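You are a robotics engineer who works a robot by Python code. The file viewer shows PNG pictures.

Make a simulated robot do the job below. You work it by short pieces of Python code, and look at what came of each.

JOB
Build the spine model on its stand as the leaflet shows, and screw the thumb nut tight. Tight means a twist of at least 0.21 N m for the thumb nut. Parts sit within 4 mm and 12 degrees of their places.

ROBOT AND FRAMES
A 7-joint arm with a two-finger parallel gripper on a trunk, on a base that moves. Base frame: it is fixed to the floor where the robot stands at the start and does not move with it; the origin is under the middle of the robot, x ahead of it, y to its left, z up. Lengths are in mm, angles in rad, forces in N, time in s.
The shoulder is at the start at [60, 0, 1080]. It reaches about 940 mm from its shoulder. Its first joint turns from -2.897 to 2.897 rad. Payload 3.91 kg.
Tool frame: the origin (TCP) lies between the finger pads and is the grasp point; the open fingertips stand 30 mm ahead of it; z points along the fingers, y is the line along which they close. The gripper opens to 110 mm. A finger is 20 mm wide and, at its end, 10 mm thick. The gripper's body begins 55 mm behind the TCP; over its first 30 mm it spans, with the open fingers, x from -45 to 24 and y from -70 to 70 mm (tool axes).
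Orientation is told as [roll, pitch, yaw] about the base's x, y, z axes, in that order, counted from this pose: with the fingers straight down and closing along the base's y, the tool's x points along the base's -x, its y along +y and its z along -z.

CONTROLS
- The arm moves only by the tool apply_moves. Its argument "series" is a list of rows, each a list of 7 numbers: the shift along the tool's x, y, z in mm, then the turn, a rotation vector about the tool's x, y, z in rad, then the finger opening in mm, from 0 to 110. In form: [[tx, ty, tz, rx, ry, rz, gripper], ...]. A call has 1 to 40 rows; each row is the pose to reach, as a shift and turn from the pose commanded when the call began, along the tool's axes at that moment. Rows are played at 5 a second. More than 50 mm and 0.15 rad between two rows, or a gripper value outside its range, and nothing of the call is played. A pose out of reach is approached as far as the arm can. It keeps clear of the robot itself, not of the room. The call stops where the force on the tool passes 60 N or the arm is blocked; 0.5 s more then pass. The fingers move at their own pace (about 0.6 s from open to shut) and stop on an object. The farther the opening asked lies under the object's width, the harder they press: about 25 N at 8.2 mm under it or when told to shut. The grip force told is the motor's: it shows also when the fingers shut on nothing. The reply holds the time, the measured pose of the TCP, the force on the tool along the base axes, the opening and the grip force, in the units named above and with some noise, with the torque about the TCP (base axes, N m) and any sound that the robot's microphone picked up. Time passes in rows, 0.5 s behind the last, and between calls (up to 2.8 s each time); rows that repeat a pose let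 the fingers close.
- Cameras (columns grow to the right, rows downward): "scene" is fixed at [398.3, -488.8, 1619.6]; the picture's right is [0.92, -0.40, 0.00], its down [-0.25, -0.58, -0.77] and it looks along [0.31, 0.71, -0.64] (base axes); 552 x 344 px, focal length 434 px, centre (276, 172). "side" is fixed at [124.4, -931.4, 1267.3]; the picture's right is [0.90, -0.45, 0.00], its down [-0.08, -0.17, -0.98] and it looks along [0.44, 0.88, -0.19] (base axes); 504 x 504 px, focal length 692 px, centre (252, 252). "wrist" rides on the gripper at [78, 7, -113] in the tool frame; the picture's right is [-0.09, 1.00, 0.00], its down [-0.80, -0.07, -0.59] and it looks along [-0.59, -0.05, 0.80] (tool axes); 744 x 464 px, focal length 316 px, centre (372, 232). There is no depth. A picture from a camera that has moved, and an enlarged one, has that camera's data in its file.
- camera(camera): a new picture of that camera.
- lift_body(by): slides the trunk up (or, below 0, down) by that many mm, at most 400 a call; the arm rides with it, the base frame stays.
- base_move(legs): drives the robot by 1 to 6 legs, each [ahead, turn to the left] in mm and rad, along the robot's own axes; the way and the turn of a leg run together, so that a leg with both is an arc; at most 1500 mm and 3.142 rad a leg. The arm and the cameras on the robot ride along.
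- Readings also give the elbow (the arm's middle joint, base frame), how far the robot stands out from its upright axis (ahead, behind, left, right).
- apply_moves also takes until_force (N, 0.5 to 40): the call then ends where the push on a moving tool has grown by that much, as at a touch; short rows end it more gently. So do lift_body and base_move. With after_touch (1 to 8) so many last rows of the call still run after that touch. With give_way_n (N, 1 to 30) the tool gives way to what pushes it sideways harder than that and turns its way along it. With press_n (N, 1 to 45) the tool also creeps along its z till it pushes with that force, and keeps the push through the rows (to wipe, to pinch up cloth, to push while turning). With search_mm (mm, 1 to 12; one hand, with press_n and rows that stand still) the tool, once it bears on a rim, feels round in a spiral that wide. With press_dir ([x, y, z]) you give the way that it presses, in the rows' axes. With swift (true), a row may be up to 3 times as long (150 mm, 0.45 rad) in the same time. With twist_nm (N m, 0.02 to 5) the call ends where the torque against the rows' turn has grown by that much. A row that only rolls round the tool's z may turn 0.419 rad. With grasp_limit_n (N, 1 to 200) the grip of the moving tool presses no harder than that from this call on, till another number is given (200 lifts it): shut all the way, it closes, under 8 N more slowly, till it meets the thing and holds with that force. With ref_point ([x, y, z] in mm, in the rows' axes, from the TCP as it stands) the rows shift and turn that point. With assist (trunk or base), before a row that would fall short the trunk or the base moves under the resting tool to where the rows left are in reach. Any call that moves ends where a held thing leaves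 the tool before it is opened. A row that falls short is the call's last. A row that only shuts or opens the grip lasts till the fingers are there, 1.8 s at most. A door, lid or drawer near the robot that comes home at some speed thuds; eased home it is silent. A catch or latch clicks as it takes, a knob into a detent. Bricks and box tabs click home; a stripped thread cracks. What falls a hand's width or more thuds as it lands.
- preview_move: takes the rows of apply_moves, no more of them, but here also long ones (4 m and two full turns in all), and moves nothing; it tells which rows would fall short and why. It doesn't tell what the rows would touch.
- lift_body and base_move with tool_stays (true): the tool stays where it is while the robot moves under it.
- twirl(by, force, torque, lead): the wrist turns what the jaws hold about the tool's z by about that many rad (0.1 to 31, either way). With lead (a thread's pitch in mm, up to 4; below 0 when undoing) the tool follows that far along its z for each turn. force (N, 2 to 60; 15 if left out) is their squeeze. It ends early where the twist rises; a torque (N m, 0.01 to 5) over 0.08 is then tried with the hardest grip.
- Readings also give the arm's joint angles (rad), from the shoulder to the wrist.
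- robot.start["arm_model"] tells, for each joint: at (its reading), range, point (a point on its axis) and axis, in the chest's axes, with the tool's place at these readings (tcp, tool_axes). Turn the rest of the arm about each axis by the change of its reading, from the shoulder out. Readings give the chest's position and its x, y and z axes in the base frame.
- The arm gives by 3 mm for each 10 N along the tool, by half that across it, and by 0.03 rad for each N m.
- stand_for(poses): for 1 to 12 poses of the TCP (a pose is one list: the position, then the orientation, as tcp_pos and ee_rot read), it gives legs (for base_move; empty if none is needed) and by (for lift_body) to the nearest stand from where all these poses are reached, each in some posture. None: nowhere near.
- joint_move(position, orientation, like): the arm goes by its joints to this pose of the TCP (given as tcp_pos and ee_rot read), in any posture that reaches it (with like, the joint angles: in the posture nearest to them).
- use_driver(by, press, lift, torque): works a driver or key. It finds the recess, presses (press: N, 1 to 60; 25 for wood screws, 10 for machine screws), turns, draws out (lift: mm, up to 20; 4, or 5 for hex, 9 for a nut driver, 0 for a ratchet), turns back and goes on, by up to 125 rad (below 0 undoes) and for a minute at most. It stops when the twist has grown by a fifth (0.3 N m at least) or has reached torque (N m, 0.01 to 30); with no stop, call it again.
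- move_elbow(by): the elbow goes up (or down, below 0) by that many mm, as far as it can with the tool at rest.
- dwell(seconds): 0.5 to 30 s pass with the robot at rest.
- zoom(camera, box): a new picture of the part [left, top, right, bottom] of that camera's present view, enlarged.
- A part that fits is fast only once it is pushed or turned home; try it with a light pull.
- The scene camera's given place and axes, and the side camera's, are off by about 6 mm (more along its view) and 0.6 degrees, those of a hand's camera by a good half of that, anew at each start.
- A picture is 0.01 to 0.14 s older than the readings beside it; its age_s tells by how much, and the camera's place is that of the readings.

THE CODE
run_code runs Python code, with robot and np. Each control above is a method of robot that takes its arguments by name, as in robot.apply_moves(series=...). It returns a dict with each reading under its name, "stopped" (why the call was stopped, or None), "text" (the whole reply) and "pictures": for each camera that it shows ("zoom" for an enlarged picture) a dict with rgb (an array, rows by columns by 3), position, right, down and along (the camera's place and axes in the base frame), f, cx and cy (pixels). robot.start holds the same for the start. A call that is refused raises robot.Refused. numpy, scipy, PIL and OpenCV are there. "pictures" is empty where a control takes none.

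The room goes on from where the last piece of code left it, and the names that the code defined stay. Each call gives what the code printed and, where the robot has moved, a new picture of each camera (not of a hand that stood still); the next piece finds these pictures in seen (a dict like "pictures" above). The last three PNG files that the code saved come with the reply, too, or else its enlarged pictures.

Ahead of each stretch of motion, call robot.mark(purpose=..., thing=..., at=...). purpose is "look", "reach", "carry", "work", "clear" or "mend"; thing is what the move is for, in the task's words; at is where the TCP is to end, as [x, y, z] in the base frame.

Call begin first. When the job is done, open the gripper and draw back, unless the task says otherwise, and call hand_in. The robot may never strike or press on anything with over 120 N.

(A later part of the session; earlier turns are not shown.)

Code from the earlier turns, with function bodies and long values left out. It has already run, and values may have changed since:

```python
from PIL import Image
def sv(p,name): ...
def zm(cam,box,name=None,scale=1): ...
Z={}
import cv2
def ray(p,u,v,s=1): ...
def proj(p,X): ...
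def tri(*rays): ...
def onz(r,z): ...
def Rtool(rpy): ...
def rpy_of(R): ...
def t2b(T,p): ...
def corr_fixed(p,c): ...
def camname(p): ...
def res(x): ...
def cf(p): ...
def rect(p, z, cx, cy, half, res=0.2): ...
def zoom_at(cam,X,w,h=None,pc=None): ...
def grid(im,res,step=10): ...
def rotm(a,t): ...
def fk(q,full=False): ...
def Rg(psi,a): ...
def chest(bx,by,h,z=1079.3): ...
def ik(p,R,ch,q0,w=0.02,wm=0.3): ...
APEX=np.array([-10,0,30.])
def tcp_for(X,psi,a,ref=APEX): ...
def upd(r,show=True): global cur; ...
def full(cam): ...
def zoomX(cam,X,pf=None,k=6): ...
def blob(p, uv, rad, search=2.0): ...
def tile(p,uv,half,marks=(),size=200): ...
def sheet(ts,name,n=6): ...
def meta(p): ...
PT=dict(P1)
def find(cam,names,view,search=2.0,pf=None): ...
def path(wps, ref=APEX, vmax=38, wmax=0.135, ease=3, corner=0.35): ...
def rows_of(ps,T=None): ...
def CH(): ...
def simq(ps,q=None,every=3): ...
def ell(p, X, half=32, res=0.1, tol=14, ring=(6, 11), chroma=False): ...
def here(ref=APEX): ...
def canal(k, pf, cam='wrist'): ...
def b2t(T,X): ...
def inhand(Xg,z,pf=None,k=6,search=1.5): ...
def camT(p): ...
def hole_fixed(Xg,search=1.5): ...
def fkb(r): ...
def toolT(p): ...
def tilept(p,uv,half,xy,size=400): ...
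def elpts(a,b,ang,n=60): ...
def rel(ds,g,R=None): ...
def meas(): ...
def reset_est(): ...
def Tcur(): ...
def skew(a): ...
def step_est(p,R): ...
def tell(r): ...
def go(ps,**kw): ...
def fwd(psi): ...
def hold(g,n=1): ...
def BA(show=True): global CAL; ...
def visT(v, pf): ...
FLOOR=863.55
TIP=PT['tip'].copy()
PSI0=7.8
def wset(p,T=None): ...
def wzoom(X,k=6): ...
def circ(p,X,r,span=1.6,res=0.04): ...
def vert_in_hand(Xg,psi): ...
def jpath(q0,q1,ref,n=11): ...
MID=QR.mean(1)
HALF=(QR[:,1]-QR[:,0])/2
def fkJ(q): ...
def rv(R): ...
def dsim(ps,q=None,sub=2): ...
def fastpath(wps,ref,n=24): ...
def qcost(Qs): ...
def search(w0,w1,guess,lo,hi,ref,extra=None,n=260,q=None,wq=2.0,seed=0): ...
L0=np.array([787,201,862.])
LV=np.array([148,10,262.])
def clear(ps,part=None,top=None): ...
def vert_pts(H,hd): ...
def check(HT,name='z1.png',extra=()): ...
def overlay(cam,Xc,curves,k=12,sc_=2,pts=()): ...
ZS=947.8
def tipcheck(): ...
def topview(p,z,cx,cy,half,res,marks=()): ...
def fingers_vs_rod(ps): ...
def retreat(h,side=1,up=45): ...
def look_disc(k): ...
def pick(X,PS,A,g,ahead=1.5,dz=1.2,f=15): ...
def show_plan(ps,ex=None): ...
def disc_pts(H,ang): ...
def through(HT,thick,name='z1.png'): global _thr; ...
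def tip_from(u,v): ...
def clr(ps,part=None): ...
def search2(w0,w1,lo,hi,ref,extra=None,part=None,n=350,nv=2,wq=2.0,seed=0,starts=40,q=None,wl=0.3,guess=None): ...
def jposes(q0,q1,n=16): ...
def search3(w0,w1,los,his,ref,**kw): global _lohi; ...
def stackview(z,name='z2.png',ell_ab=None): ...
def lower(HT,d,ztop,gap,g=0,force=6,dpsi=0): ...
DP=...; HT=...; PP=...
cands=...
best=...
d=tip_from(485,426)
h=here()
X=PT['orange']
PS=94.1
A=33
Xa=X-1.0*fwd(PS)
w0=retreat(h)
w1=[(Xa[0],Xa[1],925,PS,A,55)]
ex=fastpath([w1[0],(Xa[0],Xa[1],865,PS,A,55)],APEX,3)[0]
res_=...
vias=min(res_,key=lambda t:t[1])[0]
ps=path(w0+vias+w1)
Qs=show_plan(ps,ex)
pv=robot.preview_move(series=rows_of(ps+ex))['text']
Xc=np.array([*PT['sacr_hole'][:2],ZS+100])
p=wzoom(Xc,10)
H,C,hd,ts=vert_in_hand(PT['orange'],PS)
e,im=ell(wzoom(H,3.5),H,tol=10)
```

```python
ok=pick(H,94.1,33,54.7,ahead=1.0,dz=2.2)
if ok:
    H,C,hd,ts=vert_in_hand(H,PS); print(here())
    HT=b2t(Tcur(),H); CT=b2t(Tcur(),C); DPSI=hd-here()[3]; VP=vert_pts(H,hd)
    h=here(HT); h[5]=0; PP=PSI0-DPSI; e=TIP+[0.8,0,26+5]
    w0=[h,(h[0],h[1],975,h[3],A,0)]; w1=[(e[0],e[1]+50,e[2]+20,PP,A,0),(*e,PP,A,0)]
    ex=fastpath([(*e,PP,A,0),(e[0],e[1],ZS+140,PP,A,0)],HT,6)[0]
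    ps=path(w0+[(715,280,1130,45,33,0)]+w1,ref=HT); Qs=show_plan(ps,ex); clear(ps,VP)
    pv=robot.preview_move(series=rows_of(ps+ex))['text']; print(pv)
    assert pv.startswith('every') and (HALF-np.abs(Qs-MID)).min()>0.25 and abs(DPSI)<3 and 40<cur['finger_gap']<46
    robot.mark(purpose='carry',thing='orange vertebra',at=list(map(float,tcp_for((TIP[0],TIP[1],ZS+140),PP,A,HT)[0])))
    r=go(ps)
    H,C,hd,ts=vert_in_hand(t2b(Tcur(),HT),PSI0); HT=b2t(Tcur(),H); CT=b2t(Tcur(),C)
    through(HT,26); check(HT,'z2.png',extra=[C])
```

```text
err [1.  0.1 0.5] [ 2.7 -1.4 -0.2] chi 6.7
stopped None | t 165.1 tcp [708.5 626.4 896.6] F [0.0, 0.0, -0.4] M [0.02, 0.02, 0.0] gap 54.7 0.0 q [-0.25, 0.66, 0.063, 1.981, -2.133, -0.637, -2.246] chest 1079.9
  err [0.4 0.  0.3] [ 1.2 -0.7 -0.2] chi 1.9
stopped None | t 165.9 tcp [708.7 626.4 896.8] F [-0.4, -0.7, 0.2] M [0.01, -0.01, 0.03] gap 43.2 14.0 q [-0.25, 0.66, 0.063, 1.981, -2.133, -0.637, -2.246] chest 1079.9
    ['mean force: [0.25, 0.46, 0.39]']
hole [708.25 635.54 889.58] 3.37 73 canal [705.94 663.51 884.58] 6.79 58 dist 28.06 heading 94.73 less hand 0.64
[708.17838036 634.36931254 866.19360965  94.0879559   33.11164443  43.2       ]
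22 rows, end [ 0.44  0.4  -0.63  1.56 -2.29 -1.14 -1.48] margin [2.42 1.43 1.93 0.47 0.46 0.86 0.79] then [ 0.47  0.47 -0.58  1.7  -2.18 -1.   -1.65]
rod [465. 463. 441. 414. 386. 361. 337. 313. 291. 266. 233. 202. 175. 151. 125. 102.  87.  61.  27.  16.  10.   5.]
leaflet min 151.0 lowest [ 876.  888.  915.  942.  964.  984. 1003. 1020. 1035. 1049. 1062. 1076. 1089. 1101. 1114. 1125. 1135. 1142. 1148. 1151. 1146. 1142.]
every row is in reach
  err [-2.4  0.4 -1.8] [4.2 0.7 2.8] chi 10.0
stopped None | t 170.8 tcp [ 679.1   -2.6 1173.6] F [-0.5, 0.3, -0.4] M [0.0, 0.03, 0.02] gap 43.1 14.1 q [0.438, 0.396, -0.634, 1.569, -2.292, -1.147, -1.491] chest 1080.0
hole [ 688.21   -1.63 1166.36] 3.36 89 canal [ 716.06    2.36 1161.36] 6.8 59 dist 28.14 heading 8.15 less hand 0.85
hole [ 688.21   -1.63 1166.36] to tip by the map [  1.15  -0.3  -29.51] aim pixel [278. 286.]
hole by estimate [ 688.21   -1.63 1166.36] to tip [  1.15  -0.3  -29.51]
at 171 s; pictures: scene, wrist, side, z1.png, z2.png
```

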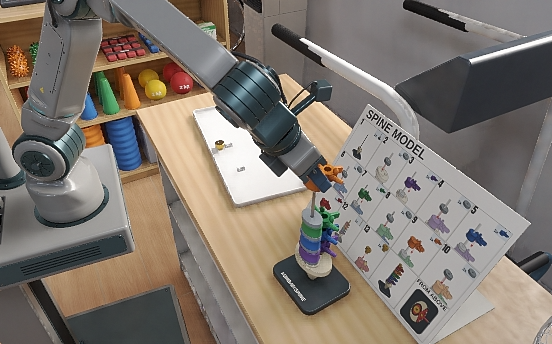

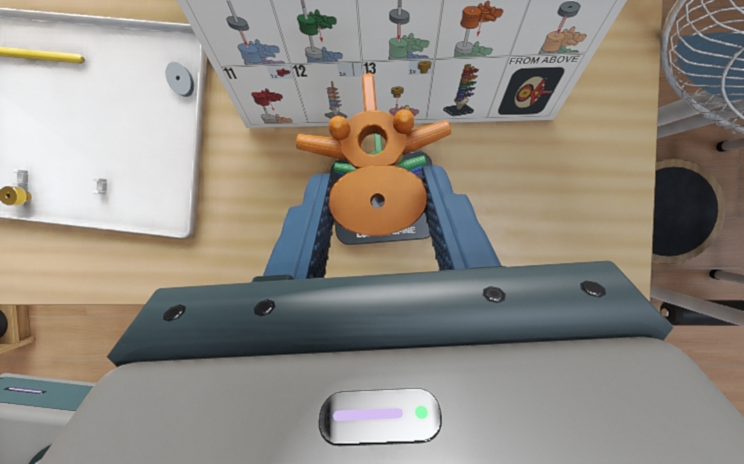

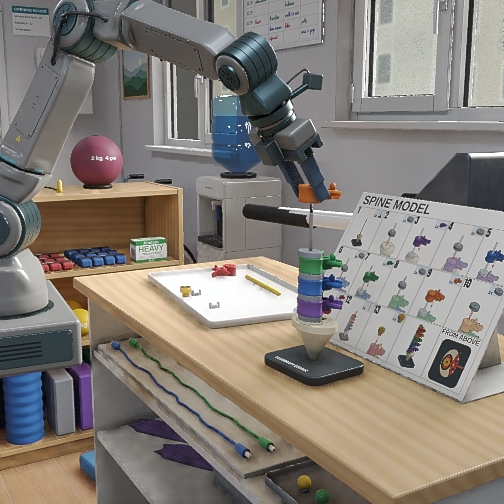

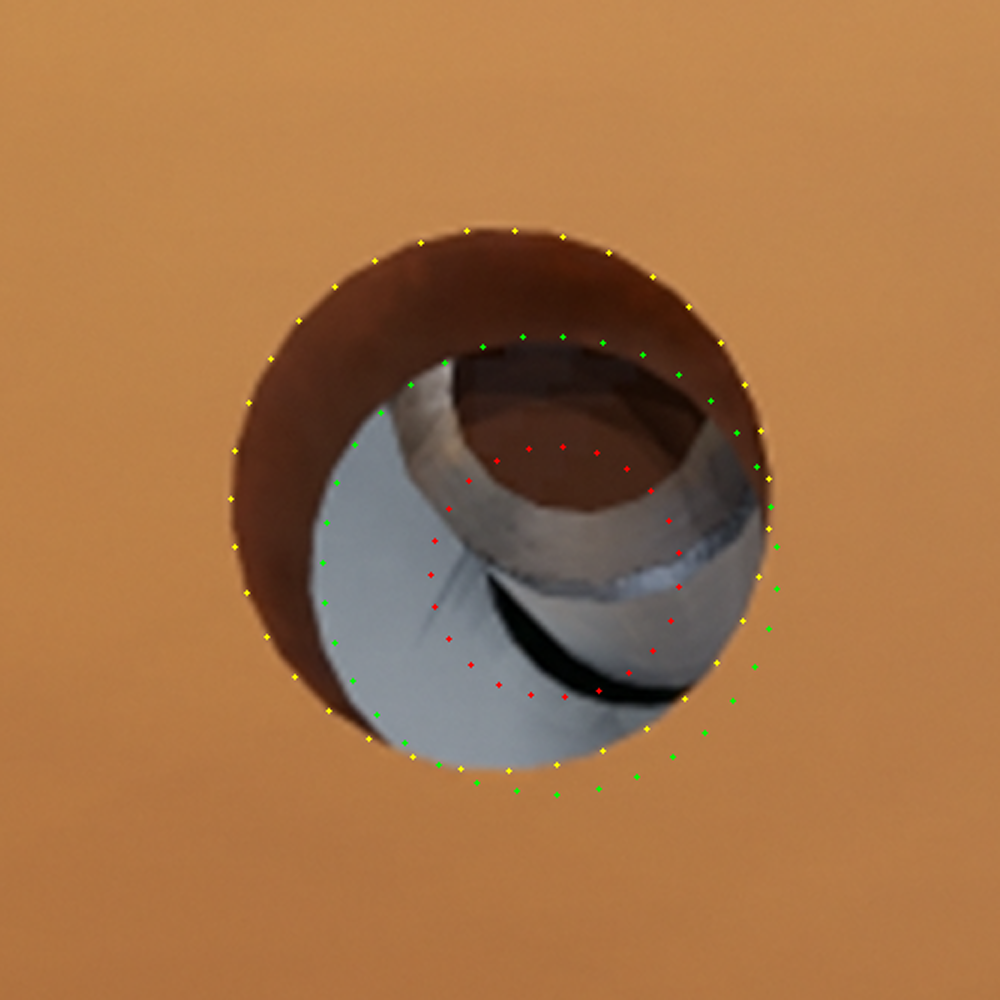

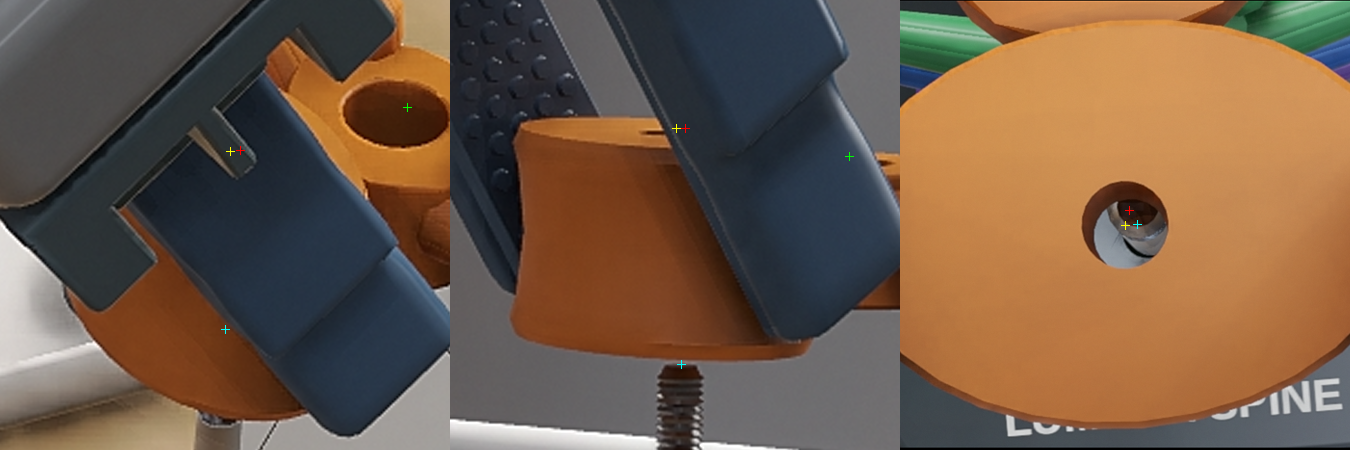

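```python
d=tip_from(587,380)
r=lower(HT,d,ZS+140+0.2,3.2,dpsi=-0.35)
H=t2b(Tcur(),HT)
p=zoomX('side',H-[0,0,15],k=6); sv(p,'z1.png'); stackview(ZS+140)
```

```text
shift [ 2.93 -0.31]
  err [-0.7 -0.5  1.3] [ 1.7  1.3 -1.3] chi 7.8
stopped None | t 175.3 tcp [ 681.6   -3.1 1095.4] F [-2.6, 4.2, 1.1] M [0.05, -0.03, 0.04] gap 43.2 13.8 q [0.468, 0.469, -0.586, 1.691, -2.185, -1.011, -1.639] chest 1080.0
hole top now [ 690.69   -2.2  1088.18] wanted z 1088.0
scene px per mm 7.7
at 175 s; pictures: scene, wrist, side, z1.png, z2.png
```

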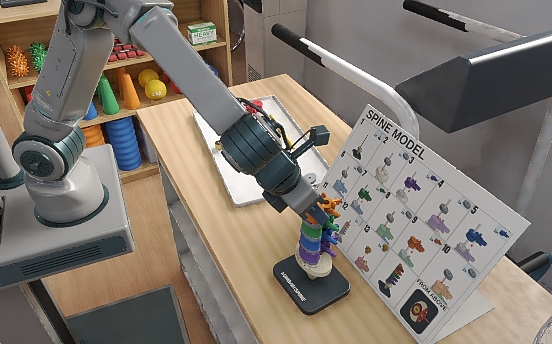

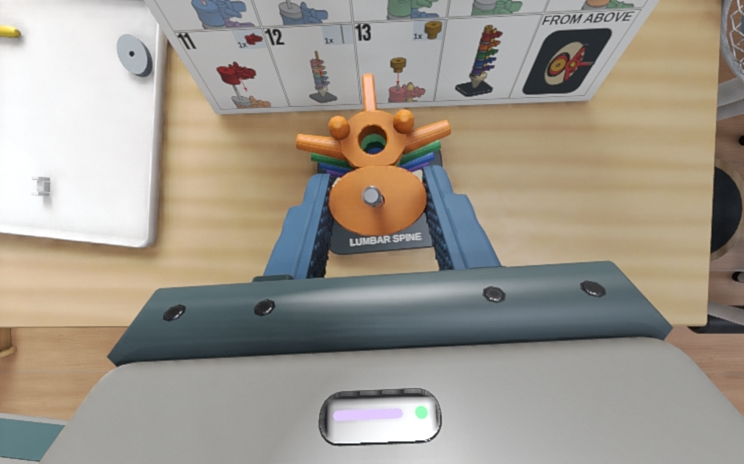

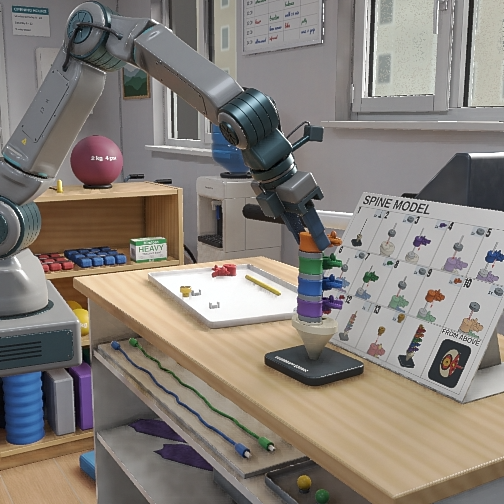

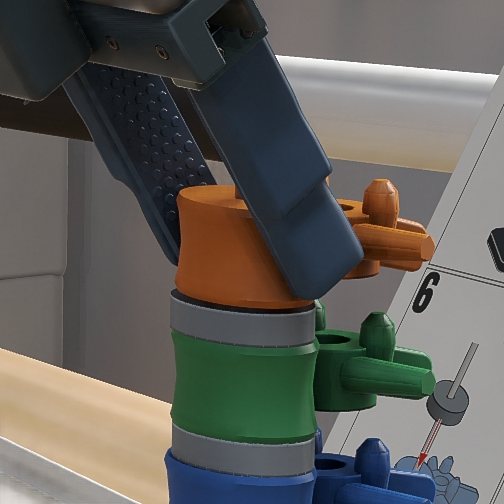

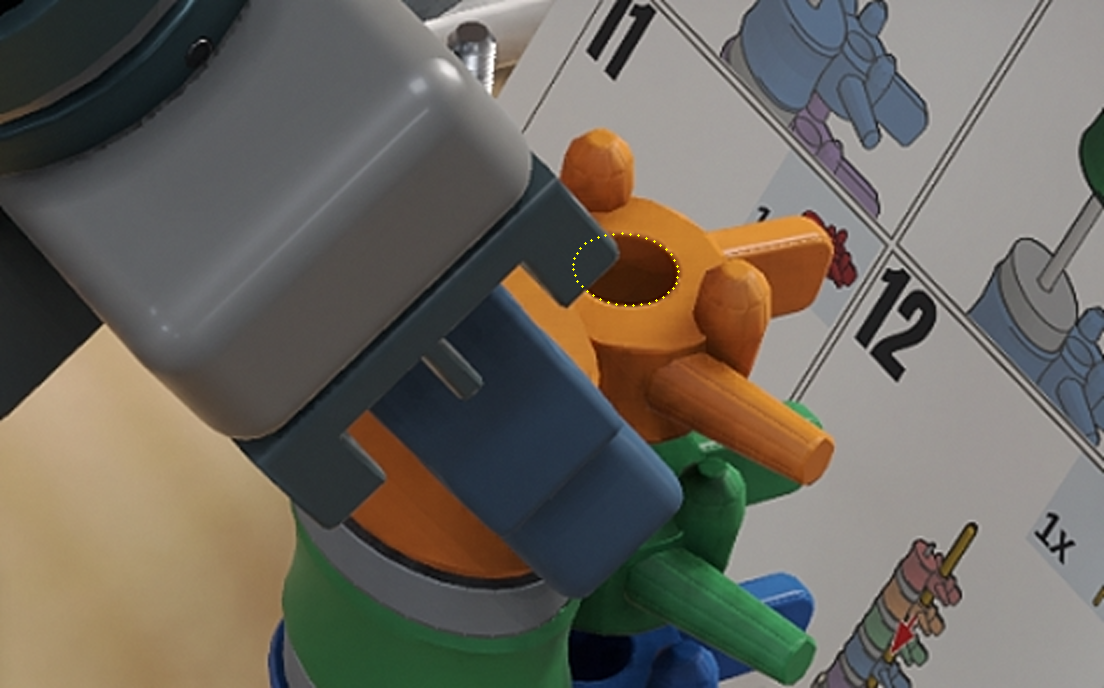

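```python
r=go(rel([[-0.4,0.7,-0.9]],0),until_force=5)
He=(PT['dE']+np.array([849.13,291.59,872.55]))/2
Zs=zm('scene',[290,95,382,225],'z1.png',2); Zd=zm('side',[300,180,384,330],'z2.png',1.5)
p=wzoom(np.array([850,230,930.]),2.2); sv(p,'z3.png'); Zw=p
for X in(L0,L0+LV,L0+LV*.35): print(X,(proj(cf(Zs),X)*2).round(0),(proj(cf(Zd),X)*1.5).round(0),proj(cf(Zw),X).round(0))
```

```text
err [ 0.1 -1.   1.4] [ 0.9  0.5 -1.2] chi 9.5
stopped None | t 175.7 tcp [ 681.3   -2.9 1095.1] F [-1.1, 3.1, 1.2] M [0.04, 0.0, 0.05] gap 43.2 13.6 q [0.468, 0.469, -0.586, 1.691, -2.185, -1.011, -1.639] chest 1080.0
[787. 201. 862.] [384. 602.] [157. 748.] [472. 256.]
[ 935.  211. 1124.] [711.  46.] [476.  62.] [ -578. -1355.]
[838.8 204.5 953.7] [490. 421.] [270. 505.] [339.  53.]
at 176 s; pictures: scene, wrist, side, z1.png, z2.png, z3.png
```

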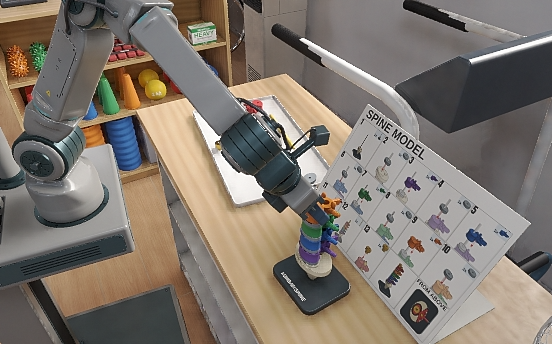

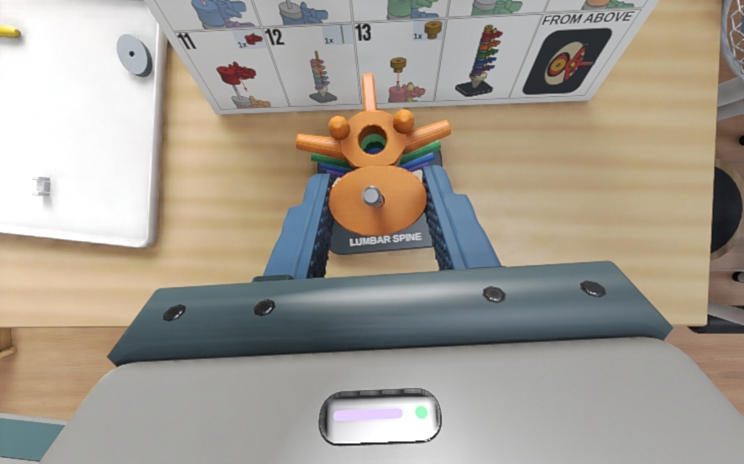

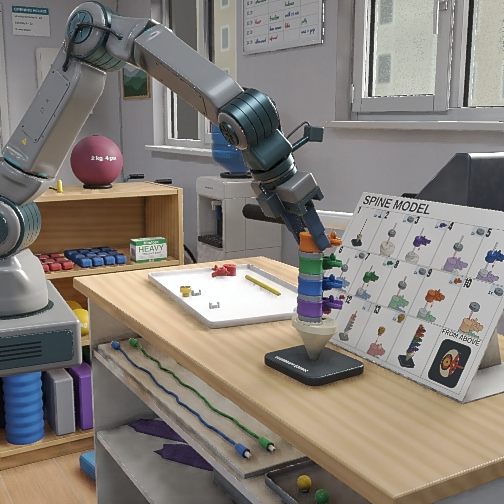

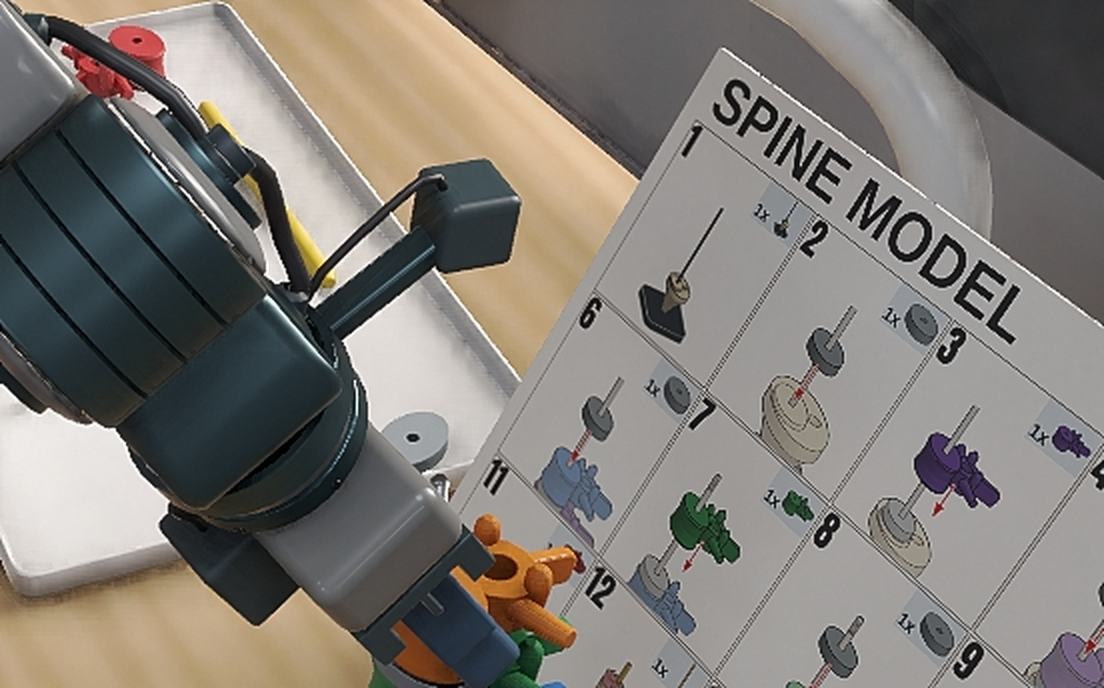

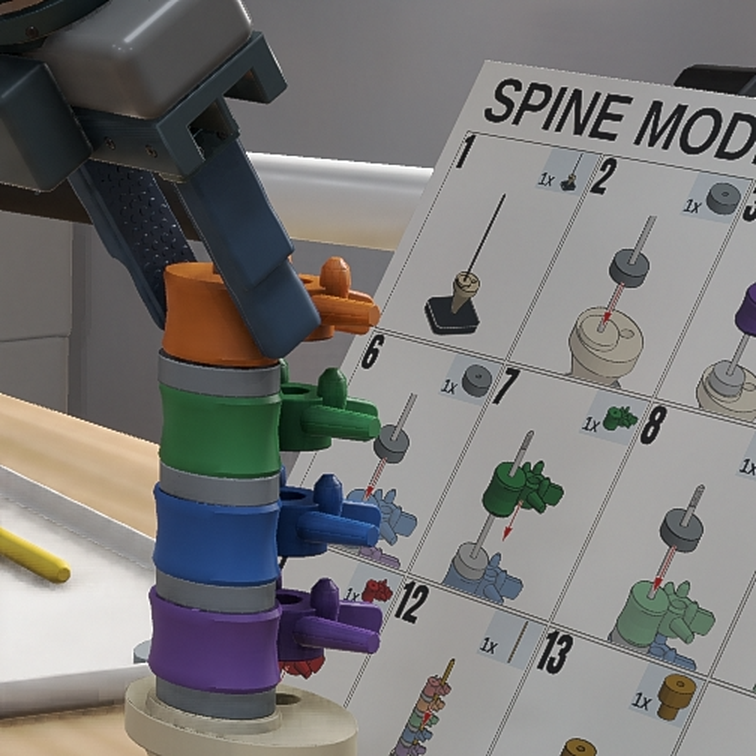

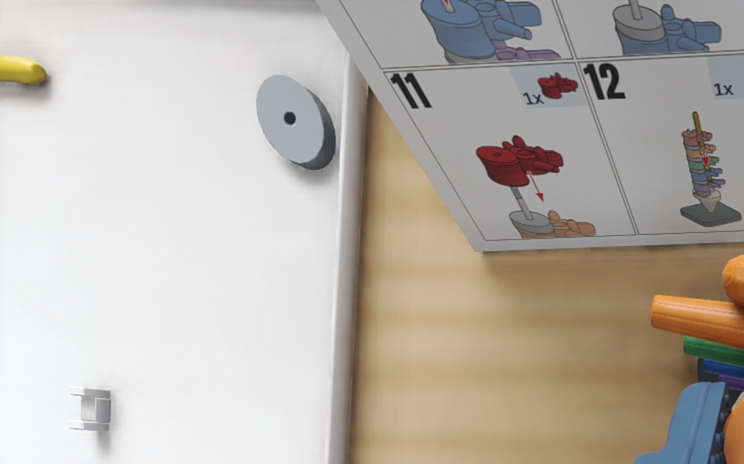

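```python
TL,e_=tri(ray(cf(Zs),722,47,2),ray(cf(Zd),487,62,1.5)); BL,e2=tri(ray(cf(Zw),476,250),ray(cf(Z['h']),425,443,2)); print(TL,e_,BL,e2)
L0=BL; LV=TL-BL; LU=np.array([33,-407,0.])
# finer hand model for the leaflet test
HAND=np.array([[x,y,z] for x in(-10,10) for y in(-40,-15,15,40) for z in(30,0,-30,-50)]+[[x,y,z] for x in(-26,0,26) for y in(-58,-30,0,30,58) for z in(-55,-80,-105)]+[[-45,y,z] for y in(-25,25) for z in(-58,-95)]+[[x,y,z] for x in(75,105) for y in(-8,22) for z in(-112,-144)]+[[48*np.cos(t),48*np.sin(t),z] for t in np.arange(0,6.2,.8) for z in(-140,-200,-240)],float)
def leafd(p,R):
    X=p+HAND@R.T; M=np.stack([LU,LV],1); uv=np.clip(np.linalg.lstsq(M,(X-L0).T,rcond=None)[0],0,1)
    best=np.linalg.norm(X-L0-(M@uv).T,axis=1)
    t=np.clip((X-L0)@LV/(LV@LV),0,1); best=np.minimum(best,np.linalg.norm(X-L0-t[:,None]*LV,axis=1))
    return best.min().round(0),HAND[best.argmin()]
for a in(24,33,40):
    print(a,[leafd(*tcp_for(He-2*fwd(29.2)+[0,0,dz-9],29.2,a)) for dz in(1.6,20,50)])
# rim: its top edge as seen by the wrist and by the scene camera
for zz in(12,14,16):
    print(zz,[onz(ray(cf(Zw),u,v),FLOOR+zz).round(1) for u,v in((342,100),(336,200),(326,440))],[onz(ray(cf(Z['c']),u,v,2),FLOOR+zz).round(1) for u,v in((750,684),(960,631))])
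```

```text
[ 938.985662    208.84675288 1123.97024695] [np.float64(0.15700609732268914), np.float64(0.1570060973225966)] [789.42244829 198.1739134  863.63350407] [np.float64(0.571685395865182), np.float64(0.5716853958649468)]
24 [(np.float64(15.0), array([-26.,  58., -55.])), (np.float64(16.0), array([-26.,  58., -55.])), (np.float64(26.0), array([-26.,  58., -55.]))]
33 [(np.float64(11.0), array([-26.,  58., -55.])), (np.float64(15.0), array([-26.,  58., -55.])), (np.float64(25.0), array([  0.,  58., -55.]))]
40 [(np.float64(8.0), array([-26.,  58., -55.])), (np.float64(14.0), array([-26.,  58., -55.])), (np.float64(26.0), array([  0.,  58., -55.]))]
12 [array([859. , 262.5, 875.6]), array([809.1, 265.5, 875.6]), array([685.6, 270.5, 875.6])] [array([813.4, 263.9, 875.6]), array([863.7, 261. , 875.6])]
14 [array([858. , 261. , 877.6]), array([808.4, 264. , 877.6]), array([685.6, 269. , 877.6])] [array([812.2, 261.9, 877.6]), array([862.5, 259. , 877.6])]
16 [array([857. , 259.5, 879.6]), array([807.8, 262.4, 879.6]), array([685.6, 267.4, 879.6])] [array([811.1, 259.9, 879.6]), array([861.3, 257. , 879.6])]
at 176 s; pictures: none, as the robot has not moved
```

```python
h=here(); h[5]=53
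X=He; PS=29.2; A=24; Xa=X-2.5*fwd(PS)
w0=retreat(h); w1=[(Xa[0]-5,Xa[1]+10,990,PS,A,42),(Xa[0],Xa[1],912,PS,A,42)]; ex=fastpath([w1[1],(Xa[0],Xa[1],865,PS,A,42)],APEX,3)[0]
for v in[(720,240,1070,18,30,46),(740,260,1060,25,28,46)]:
    ps=path(w0+[v]+w1); Qs=show_plan(ps,ex); clear(ps); print([float(leafd(p,R)[0]) for p,R,g in ps])
pv=robot.preview_move(series=rows_of(ps+ex))['text']; print(pv)
```

```text
17 rows, end [ 0.05  0.66 -0.27  1.76 -2.27 -0.61 -1.47] margin [2.38 1.4  1.92 0.53 0.47 0.95 1.34] then [ 0.1   0.73 -0.2   1.77 -2.2  -0.53 -1.57]
rod [ 16.  15.  29.  37.  40.  64.  88. 104. 123. 143. 164. 187. 208. 216. 215. 210. 208.]
leaflet min 26.0 lowest [1071. 1078. 1093. 1102. 1098. 1093. 1087. 1078. 1067. 1055. 1042. 1026. 1002.  973.  943.  922.  912.]
[203.0, 227.0, 261.0, 255.0, 240.0, 222.0, 202.0, 176.0, 149.0, 120.0, 94.0, 71.0, 56.0, 53.0, 38.0, 30.0, 26.0]
17 rows, end [ 0.04  0.66 -0.28  1.76 -2.27 -0.61 -1.47] margin [2.38 1.4  1.92 0.56 0.46 0.95 1.34] then [ 0.09  0.74 -0.21  1.77 -2.19 -0.53 -1.58]
rod [ 16.  15.  29.  35.  38.  63.  82.  99. 120. 141. 164. 190. 214. 219. 215. 210. 208.]
leaflet min 26.0 lowest [1071. 1078. 1093. 1101. 1096. 1091. 1085. 1076. 1066. 1055. 1042. 1027. 1003.  973.  944.  923.  912.]
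[203.0, 228.0, 261.0, 253.0, 235.0, 216.0, 195.0, 171.0, 144.0, 116.0, 91.0, 74.0, 59.0, 53.0, 39.0, 30.0, 26.0]
every row is in reach
at 176 s; pictures: scene, wrist, side
```

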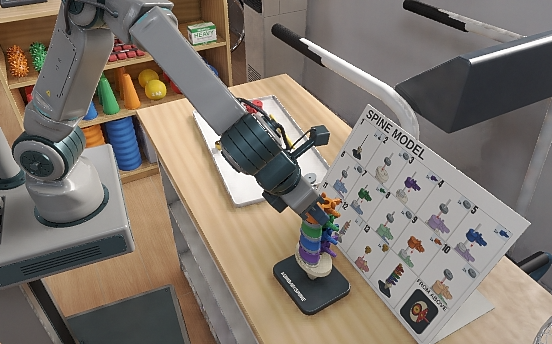

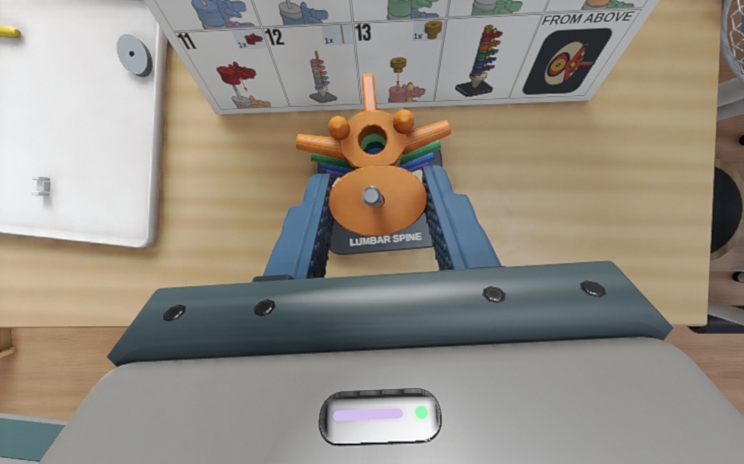

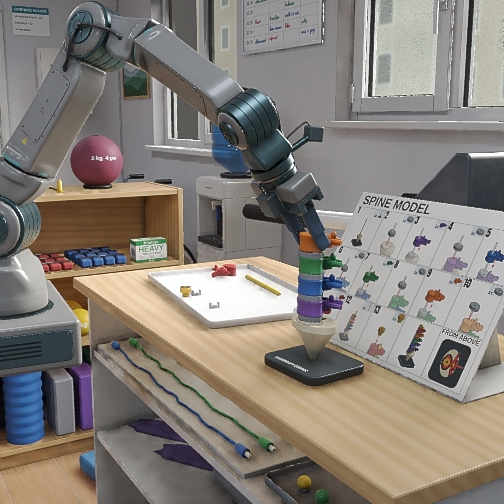

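```python
w1=[(Xa[0]-5,Xa[1]+10,990,PS,A,37),(Xa[0],Xa[1],912,PS,A,37)]
ps=path(w0+[(720,245,1070,20,30,42)]+w1); show_plan(ps,ex)
robot.mark(purpose='clear',thing='orange vertebra',at=list(map(float,ps[3][0])))
r=go(hold(53))
robot.mark(purpose='reach',thing='fifth disc',at=list(map(float,tcp_for((Xa[0],Xa[1],865),PS,A)[0])))
r=go(ps)
H,e,ts=look_disc('dE'); print(here())
im=topview(wzoom(H,2),FLOOR+13,H[0],H[1],60,0.15); n=im.shape[0]
f_=fwd(PS); l_=fwd(PS+90)
for lat in(-19,-28,19,28):
    for fw in np.arange(-2.5-5.1,16,1): 
        q=f_*fw+l_*lat; cv2.circle(im,(int(n/2-q[1]/.15),int(n/2-q[0]/.15)),1,(255,0,0),-1)
Image.fromarray(im).save('z1.png')
stackview(ZS+140)
```

```text
17 rows, end [ 0.05  0.66 -0.27  1.76 -2.27 -0.61 -1.47] margin [2.38 1.4  1.92 0.53 0.47 0.95 1.34] then [ 0.1   0.74 -0.2   1.77 -2.19 -0.53 -1.57]
  err [ 0.1 -0.6  0.1] [-0.4  0.  -2.1] chi 3.7
stopped None | t 176.8 tcp [ 681.3   -3.1 1095.2] F [-0.5, -0.1, -0.9] M [0.0, -0.04, 0.04] gap 53.1 0.0 q [0.466, 0.468, -0.586, 1.695, -2.185, -1.007, -1.639] chest 1080.0
    ['mean force: [0.15, 0.38, 0.08]']
  err [ 2.   0.4 -3.1] [-4.3 -5.  -2.1] chi 28.4
stopped None | t 180.6 tcp [846.5 289.5 940.4] F [0.3, 0.6, -0.1] M [0.0, -0.01, 0.04] gap 37.6 0.1 q [0.049, 0.661, -0.264, 1.758, -2.269, -0.597, -1.475] chest 1080.0
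dE seen [849.96 292.21 872.55] map [849.69 292.16 872.55] 3.38 71
{'c': array([850.73, 291.57]), 'a': np.float64(23.85), 'b': np.float64(16.79), 'ang': np.float64(28.2), 'inl': 61}
[849.34015997 290.88329496 908.8843384   29.07907432  24.13215965  37.6       ]
scene px per mm 7.7
at 181 s; pictures: scene, wrist, side, z1.png, z2.png
```

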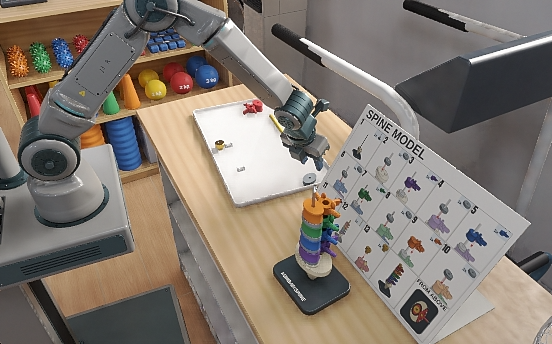

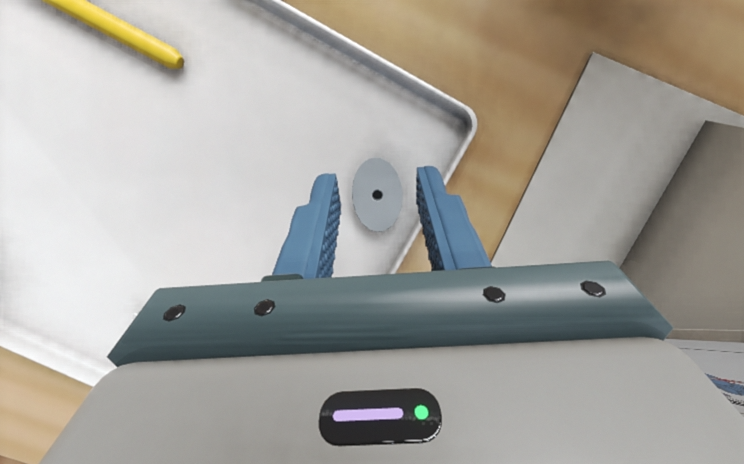

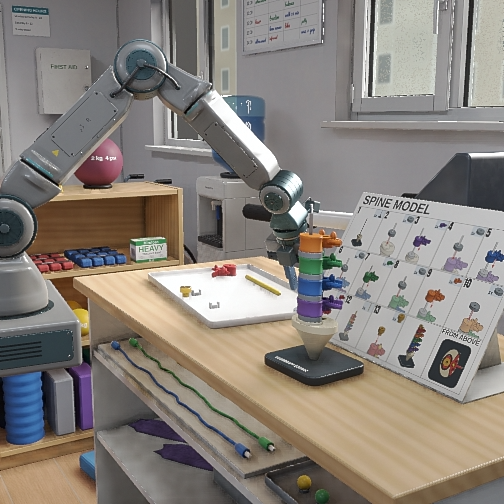

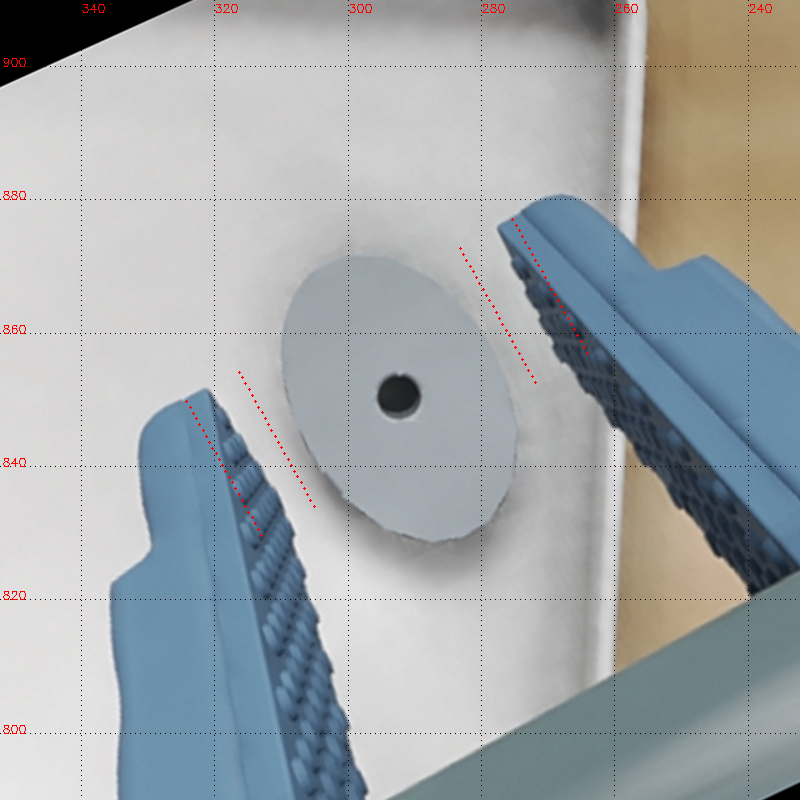

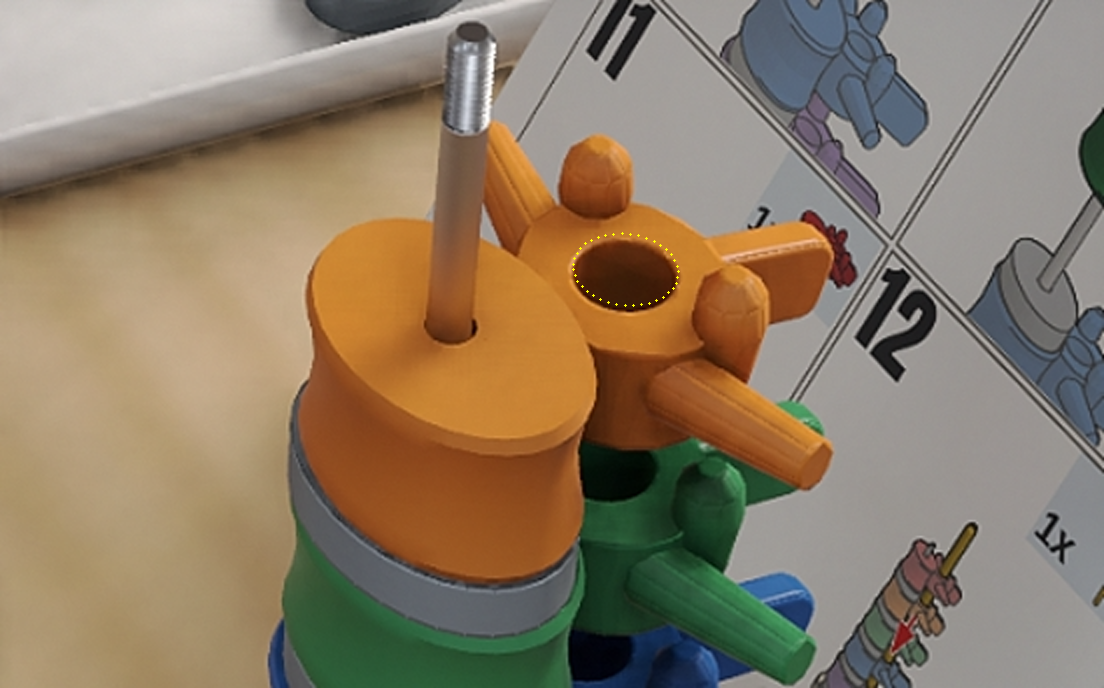

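```python
ok=pick(H+0.5*fwd(PS+90),PS,24,37,ahead=2.5,dz=1.8)
if ok:
    H,r1,n1,i1=circ(wzoom(H),H,3.4,span=2.4); HT=b2t(Tcur(),H); print(H,HT,r1,n1,here())
    im=rect(cf(wzoom(H,3.5)),H[2],H[0],H[1],32,0.1).copy()
    for q in elpts(23.2,16,PS,80): cv2.circle(im,(int(320-q[1]/.1),int(320-q[0]/.1)),1,(255,0,0),-1)
    Image.fromarray(im).save('z1.png')
    DP=np.vstack([disc_pts(H,PS),b2t(Tcur(),H-[0,0,9])])
    h=here(HT); h[5]=0; PP=PSI0-90; e=TIP+[0.3,0,9+5]
    w0=[h,(h[0],h[1],925,h[3],A,0),(h[0]-10,h[1]+10,975,h[3]-5,A,0)]; w1=[(e[0],e[1]+55,e[2]+20,PP,A,0),(*e,PP,A,0)]
    ex=fastpath([(*e,PP,A,0),(e[0],e[1],ZS+149,PP,A,0)],HT,4)[0]
    res_=[search3(w0,w1,[(740,220,1000,-40,20),(680,100,1100,-85,20)],[(830,310,1120,25,55),(770,220,1200,-10,55)],HT,extra=ex,part=DP,seed=s,n=250,starts=50,wq=1.5) for s in range(3)]
    vias=min(res_,key=lambda t:t[1])[0]
    ps=path(w0+vias+w1,ref=HT); Qs=show_plan(ps,ex); clear(ps,DP); print(Qs.round(2)[::2]); print([float(leafd(p,R)[0]) for p,R,g in ps])
    pv=robot.preview_move(series=rows_of(ps+ex))['text']; print(pv)
```

```text
err [-0.  -1.7  1.9] [ 0.3  3.9 -2.5] chi 23.3
stopped None | t 182.8 tcp [844.8 288.9 898. ] F [-0.7, 0.7, -0.7] M [0.04, 0.02, 0.02] gap 37.6 0.3 q [0.093, 0.733, -0.209, 1.765, -2.204, -0.536, -1.56] chest 1080.0
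  err [-0.1 -0.8 -0.1] [-0.5  1.2 -1.4] chi 4.0
stopped None | t 183.4 tcp [844.8 288.6 897.9] F [0.6, -0.3, 0.0] M [-0.02, 0.0, 0.05] gap 31.3 14.1 q [0.093, 0.733, -0.209, 1.765, -2.204, -0.534, -1.559] chest 1080.0
    ['mean force: [0.14, 0.2, 0.02]']
[850.57678254 291.61677376 872.54936307] [-4.24678804  0.17359473 25.82849855] 3.376947859109201 72 [847.36555203 290.03774102 866.40724116  29.08331742  23.86244663  31.3       ]
via [ 796.  309. 1038.    8.   44.  764.  204. 1145.  -85.   55.] cost 45.15 end q [ 0.59  0.34 -0.03  1.52 -0.34  1.01 -2.21] least margin [2.27 1.39 2.24 0.36 0.56 0.98 0.79]
via [ 771.  310. 1014.    5.   40.  770.  220. 1113.  -85.   55.] cost 45.19 end q [ 0.54  0.34 -0.1   1.52 -0.31  1.   -2.23] least margin [2.33 1.39 2.24 0.32 0.56 0.99 0.77]
via [ 765.  310. 1048.    5.   55.  760.  220. 1122.  -85.   20.] cost 45.03 end q [ 0.61  0.34 -0.    1.52 -0.35  1.01 -2.2 ] least margin [2.25 1.39 2.25 0.32 0.56 0.91 0.8 ]
25 rows, end [ 0.38  0.35 -0.31  1.52 -0.21  0.99 -2.3 ] margin [2.48 1.35 2.2  0.33 0.55 0.94 0.71] then [ 0.38  0.39 -0.31  1.62 -0.23  0.85 -2.26]
rod [207. 208. 212. 218. 226. 229. 232. 240. 245. 244. 243. 243. 236. 229. 218. 204. 187. 168. 144. 113.  78.  43.  17.  12.   5.]
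leaflet min 15.0 lowest [ 876.  888.  919.  951.  975.  993. 1006. 1018. 1029. 1039. 1049. 1058. 1066. 1073. 1081. 1090. 1100. 1110. 1122. 1133. 1143. 1149. 1151. 1145. 1142.]
[[ 0.08  0.71 -0.23  1.77 -2.22 -0.55 -1.54]
 [ 0.    0.6  -0.32  1.78 -2.31 -0.63 -1.38]
 [ 0.08  0.38 -0.22  2.01 -2.05 -0.46 -1.53]
 [ 0.17  0.23 -0.09  2.2  -1.55 -0.28 -1.88]
 [ 0.14  0.15 -0.05  2.24 -1.5  -0.04 -1.67]
 [-0.06  0.11 -0.18  2.2  -0.95  0.2  -1.98]
 [-0.08  0.13 -0.16  2.1  -0.79  0.46 -1.93]
 [-0.05  0.17 -0.15  1.96 -0.61  0.68 -1.93]
 [ 0.    0.22 -0.18  1.82 -0.46  0.88 -1.92]
 [ 0.09  0.26 -0.23  1.67 -0.33  1.05 -1.92]
 [ 0.21  0.26 -0.27  1.62 -0.29  1.05 -2.07]
 [ 0.32  0.3  -0.3   1.56 -0.25  1.01 -2.23]
 [ 0.38  0.35 -0.31  1.52 -0.21  0.99 -2.3 ]]
[15.0, 23.0, 40.0, 61.0, 71.0, 84.0, 93.0, 102.0, 112.0, 123.0, 132.0, 137.0, 135.0, 128.0, 122.0, 120.0, 124.0, 134.0, 149.0, 168.0, 185.0, 199.0, 207.0, 207.0, 206.0]
every row is in reach
at 183 s; pictures: scene, wrist, side, z1.png
```

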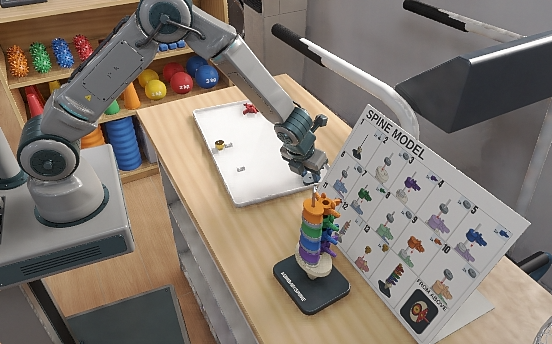

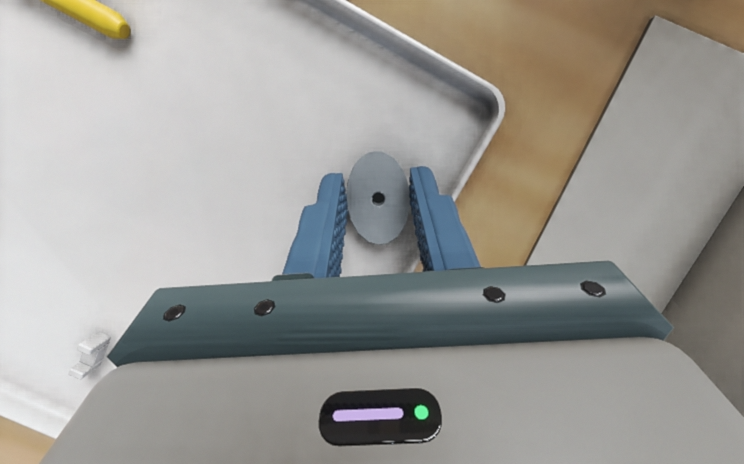

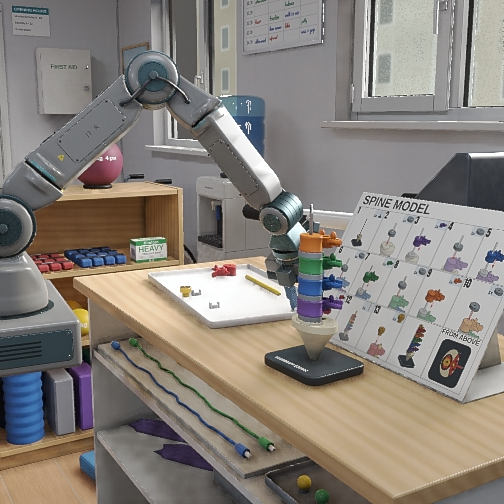

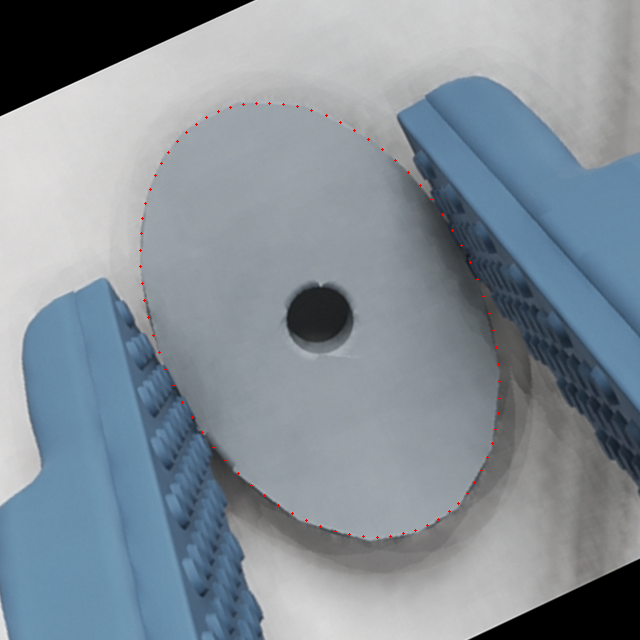

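```python
p2=path(w0+[(785,305,1030,5,44,0),(760,215,1120,-70,45,0)]+w1,ref=HT); Q2=show_plan(p2,ex); print(Q2.round(2)[::3])
if (HALF-np.abs(Q2-MID)).min()>0.25 and Q2[-1][5]>0.5: ps=p2; print('smoother path')
clear(ps,DP)
pv=robot.preview_move(series=rows_of(ps+ex))['text']; print(pv); assert pv.startswith('every')
robot.mark(purpose='carry',thing='fifth disc',at=list(map(float,tcp_for((TIP[0],TIP[1],ZS+149),PP,A,HT)[0])))
r=go(ps)
H,r1,n1,i1=circ(wzoom(t2b(Tcur(),HT)),t2b(Tcur(),HT),3.4,span=1.0); print('hole moved in hand',(b2t(Tcur(),H)-HT).round(2))
through(HT,9); check(HT,'z2.png')
```

```text
23 rows, end [-0.25  0.83 -1.53  1.52 -2.38 -1.16  0.16] margin [1.76 1.12 0.82 0.36 0.46 0.84 1.47] then [-0.26  0.87 -1.48  1.62 -2.32 -1.05  0.13]
[[ 0.08  0.71 -0.23  1.77 -2.22 -0.55 -1.54]
 [-0.01  0.49 -0.32  1.88 -2.26 -0.57 -1.35]
 [ 0.03  0.26 -0.22  2.14 -1.9  -0.25 -1.44]
 [-0.65  0.22 -0.88  2.21 -2.19 -0.06 -0.75]
 [-1.11  0.67 -1.56  2.12 -2.2  -0.38 -0.25]
 [-0.94  0.92 -1.73  1.93 -2.32 -0.78  0.13]
 [-0.61  0.86 -1.7   1.71 -2.4  -1.06  0.22]
 [-0.28  0.83 -1.55  1.53 -2.39 -1.17  0.17]]
rod [207. 208. 212. 218. 226. 229. 232. 240. 245. 244. 243. 243. 236. 229. 218. 204. 187. 168. 144. 113.  78.  43.  17.  12.   5.]
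leaflet min 15.0 lowest [ 876.  888.  919.  951.  975.  993. 1006. 1018. 1029. 1039. 1049. 1058. 1066. 1073. 1081. 1090. 1100. 1110. 1122. 1133. 1143. 1149. 1151. 1145. 1142.]
every row is in reach
  err [-0.8 -0.7  1.4] [2.4 0.7 0.4] chi 3.8
stopped None | t 189.0 tcp [ 688.3    4.1 1177.3] F [0.9, 0.6, 0.6] M [0.01, 0.0, -0.03] gap 31.1 13.7 q [0.672, 0.339, 0.08, 1.517, -0.38, 1.021, -2.18] chest 1080.3
hole moved in hand [ 0.24 -0.03  0.11]
hole [ 689.03   -2.41 1151.94] to tip by the map [  0.33   0.48 -15.09] aim pixel [255. 193.]
hole by estimate [ 689.03   -2.41 1151.94] to tip [  0.33   0.48 -15.09]
at 189 s; pictures: scene, wrist, side, z1.png, z2.png
```

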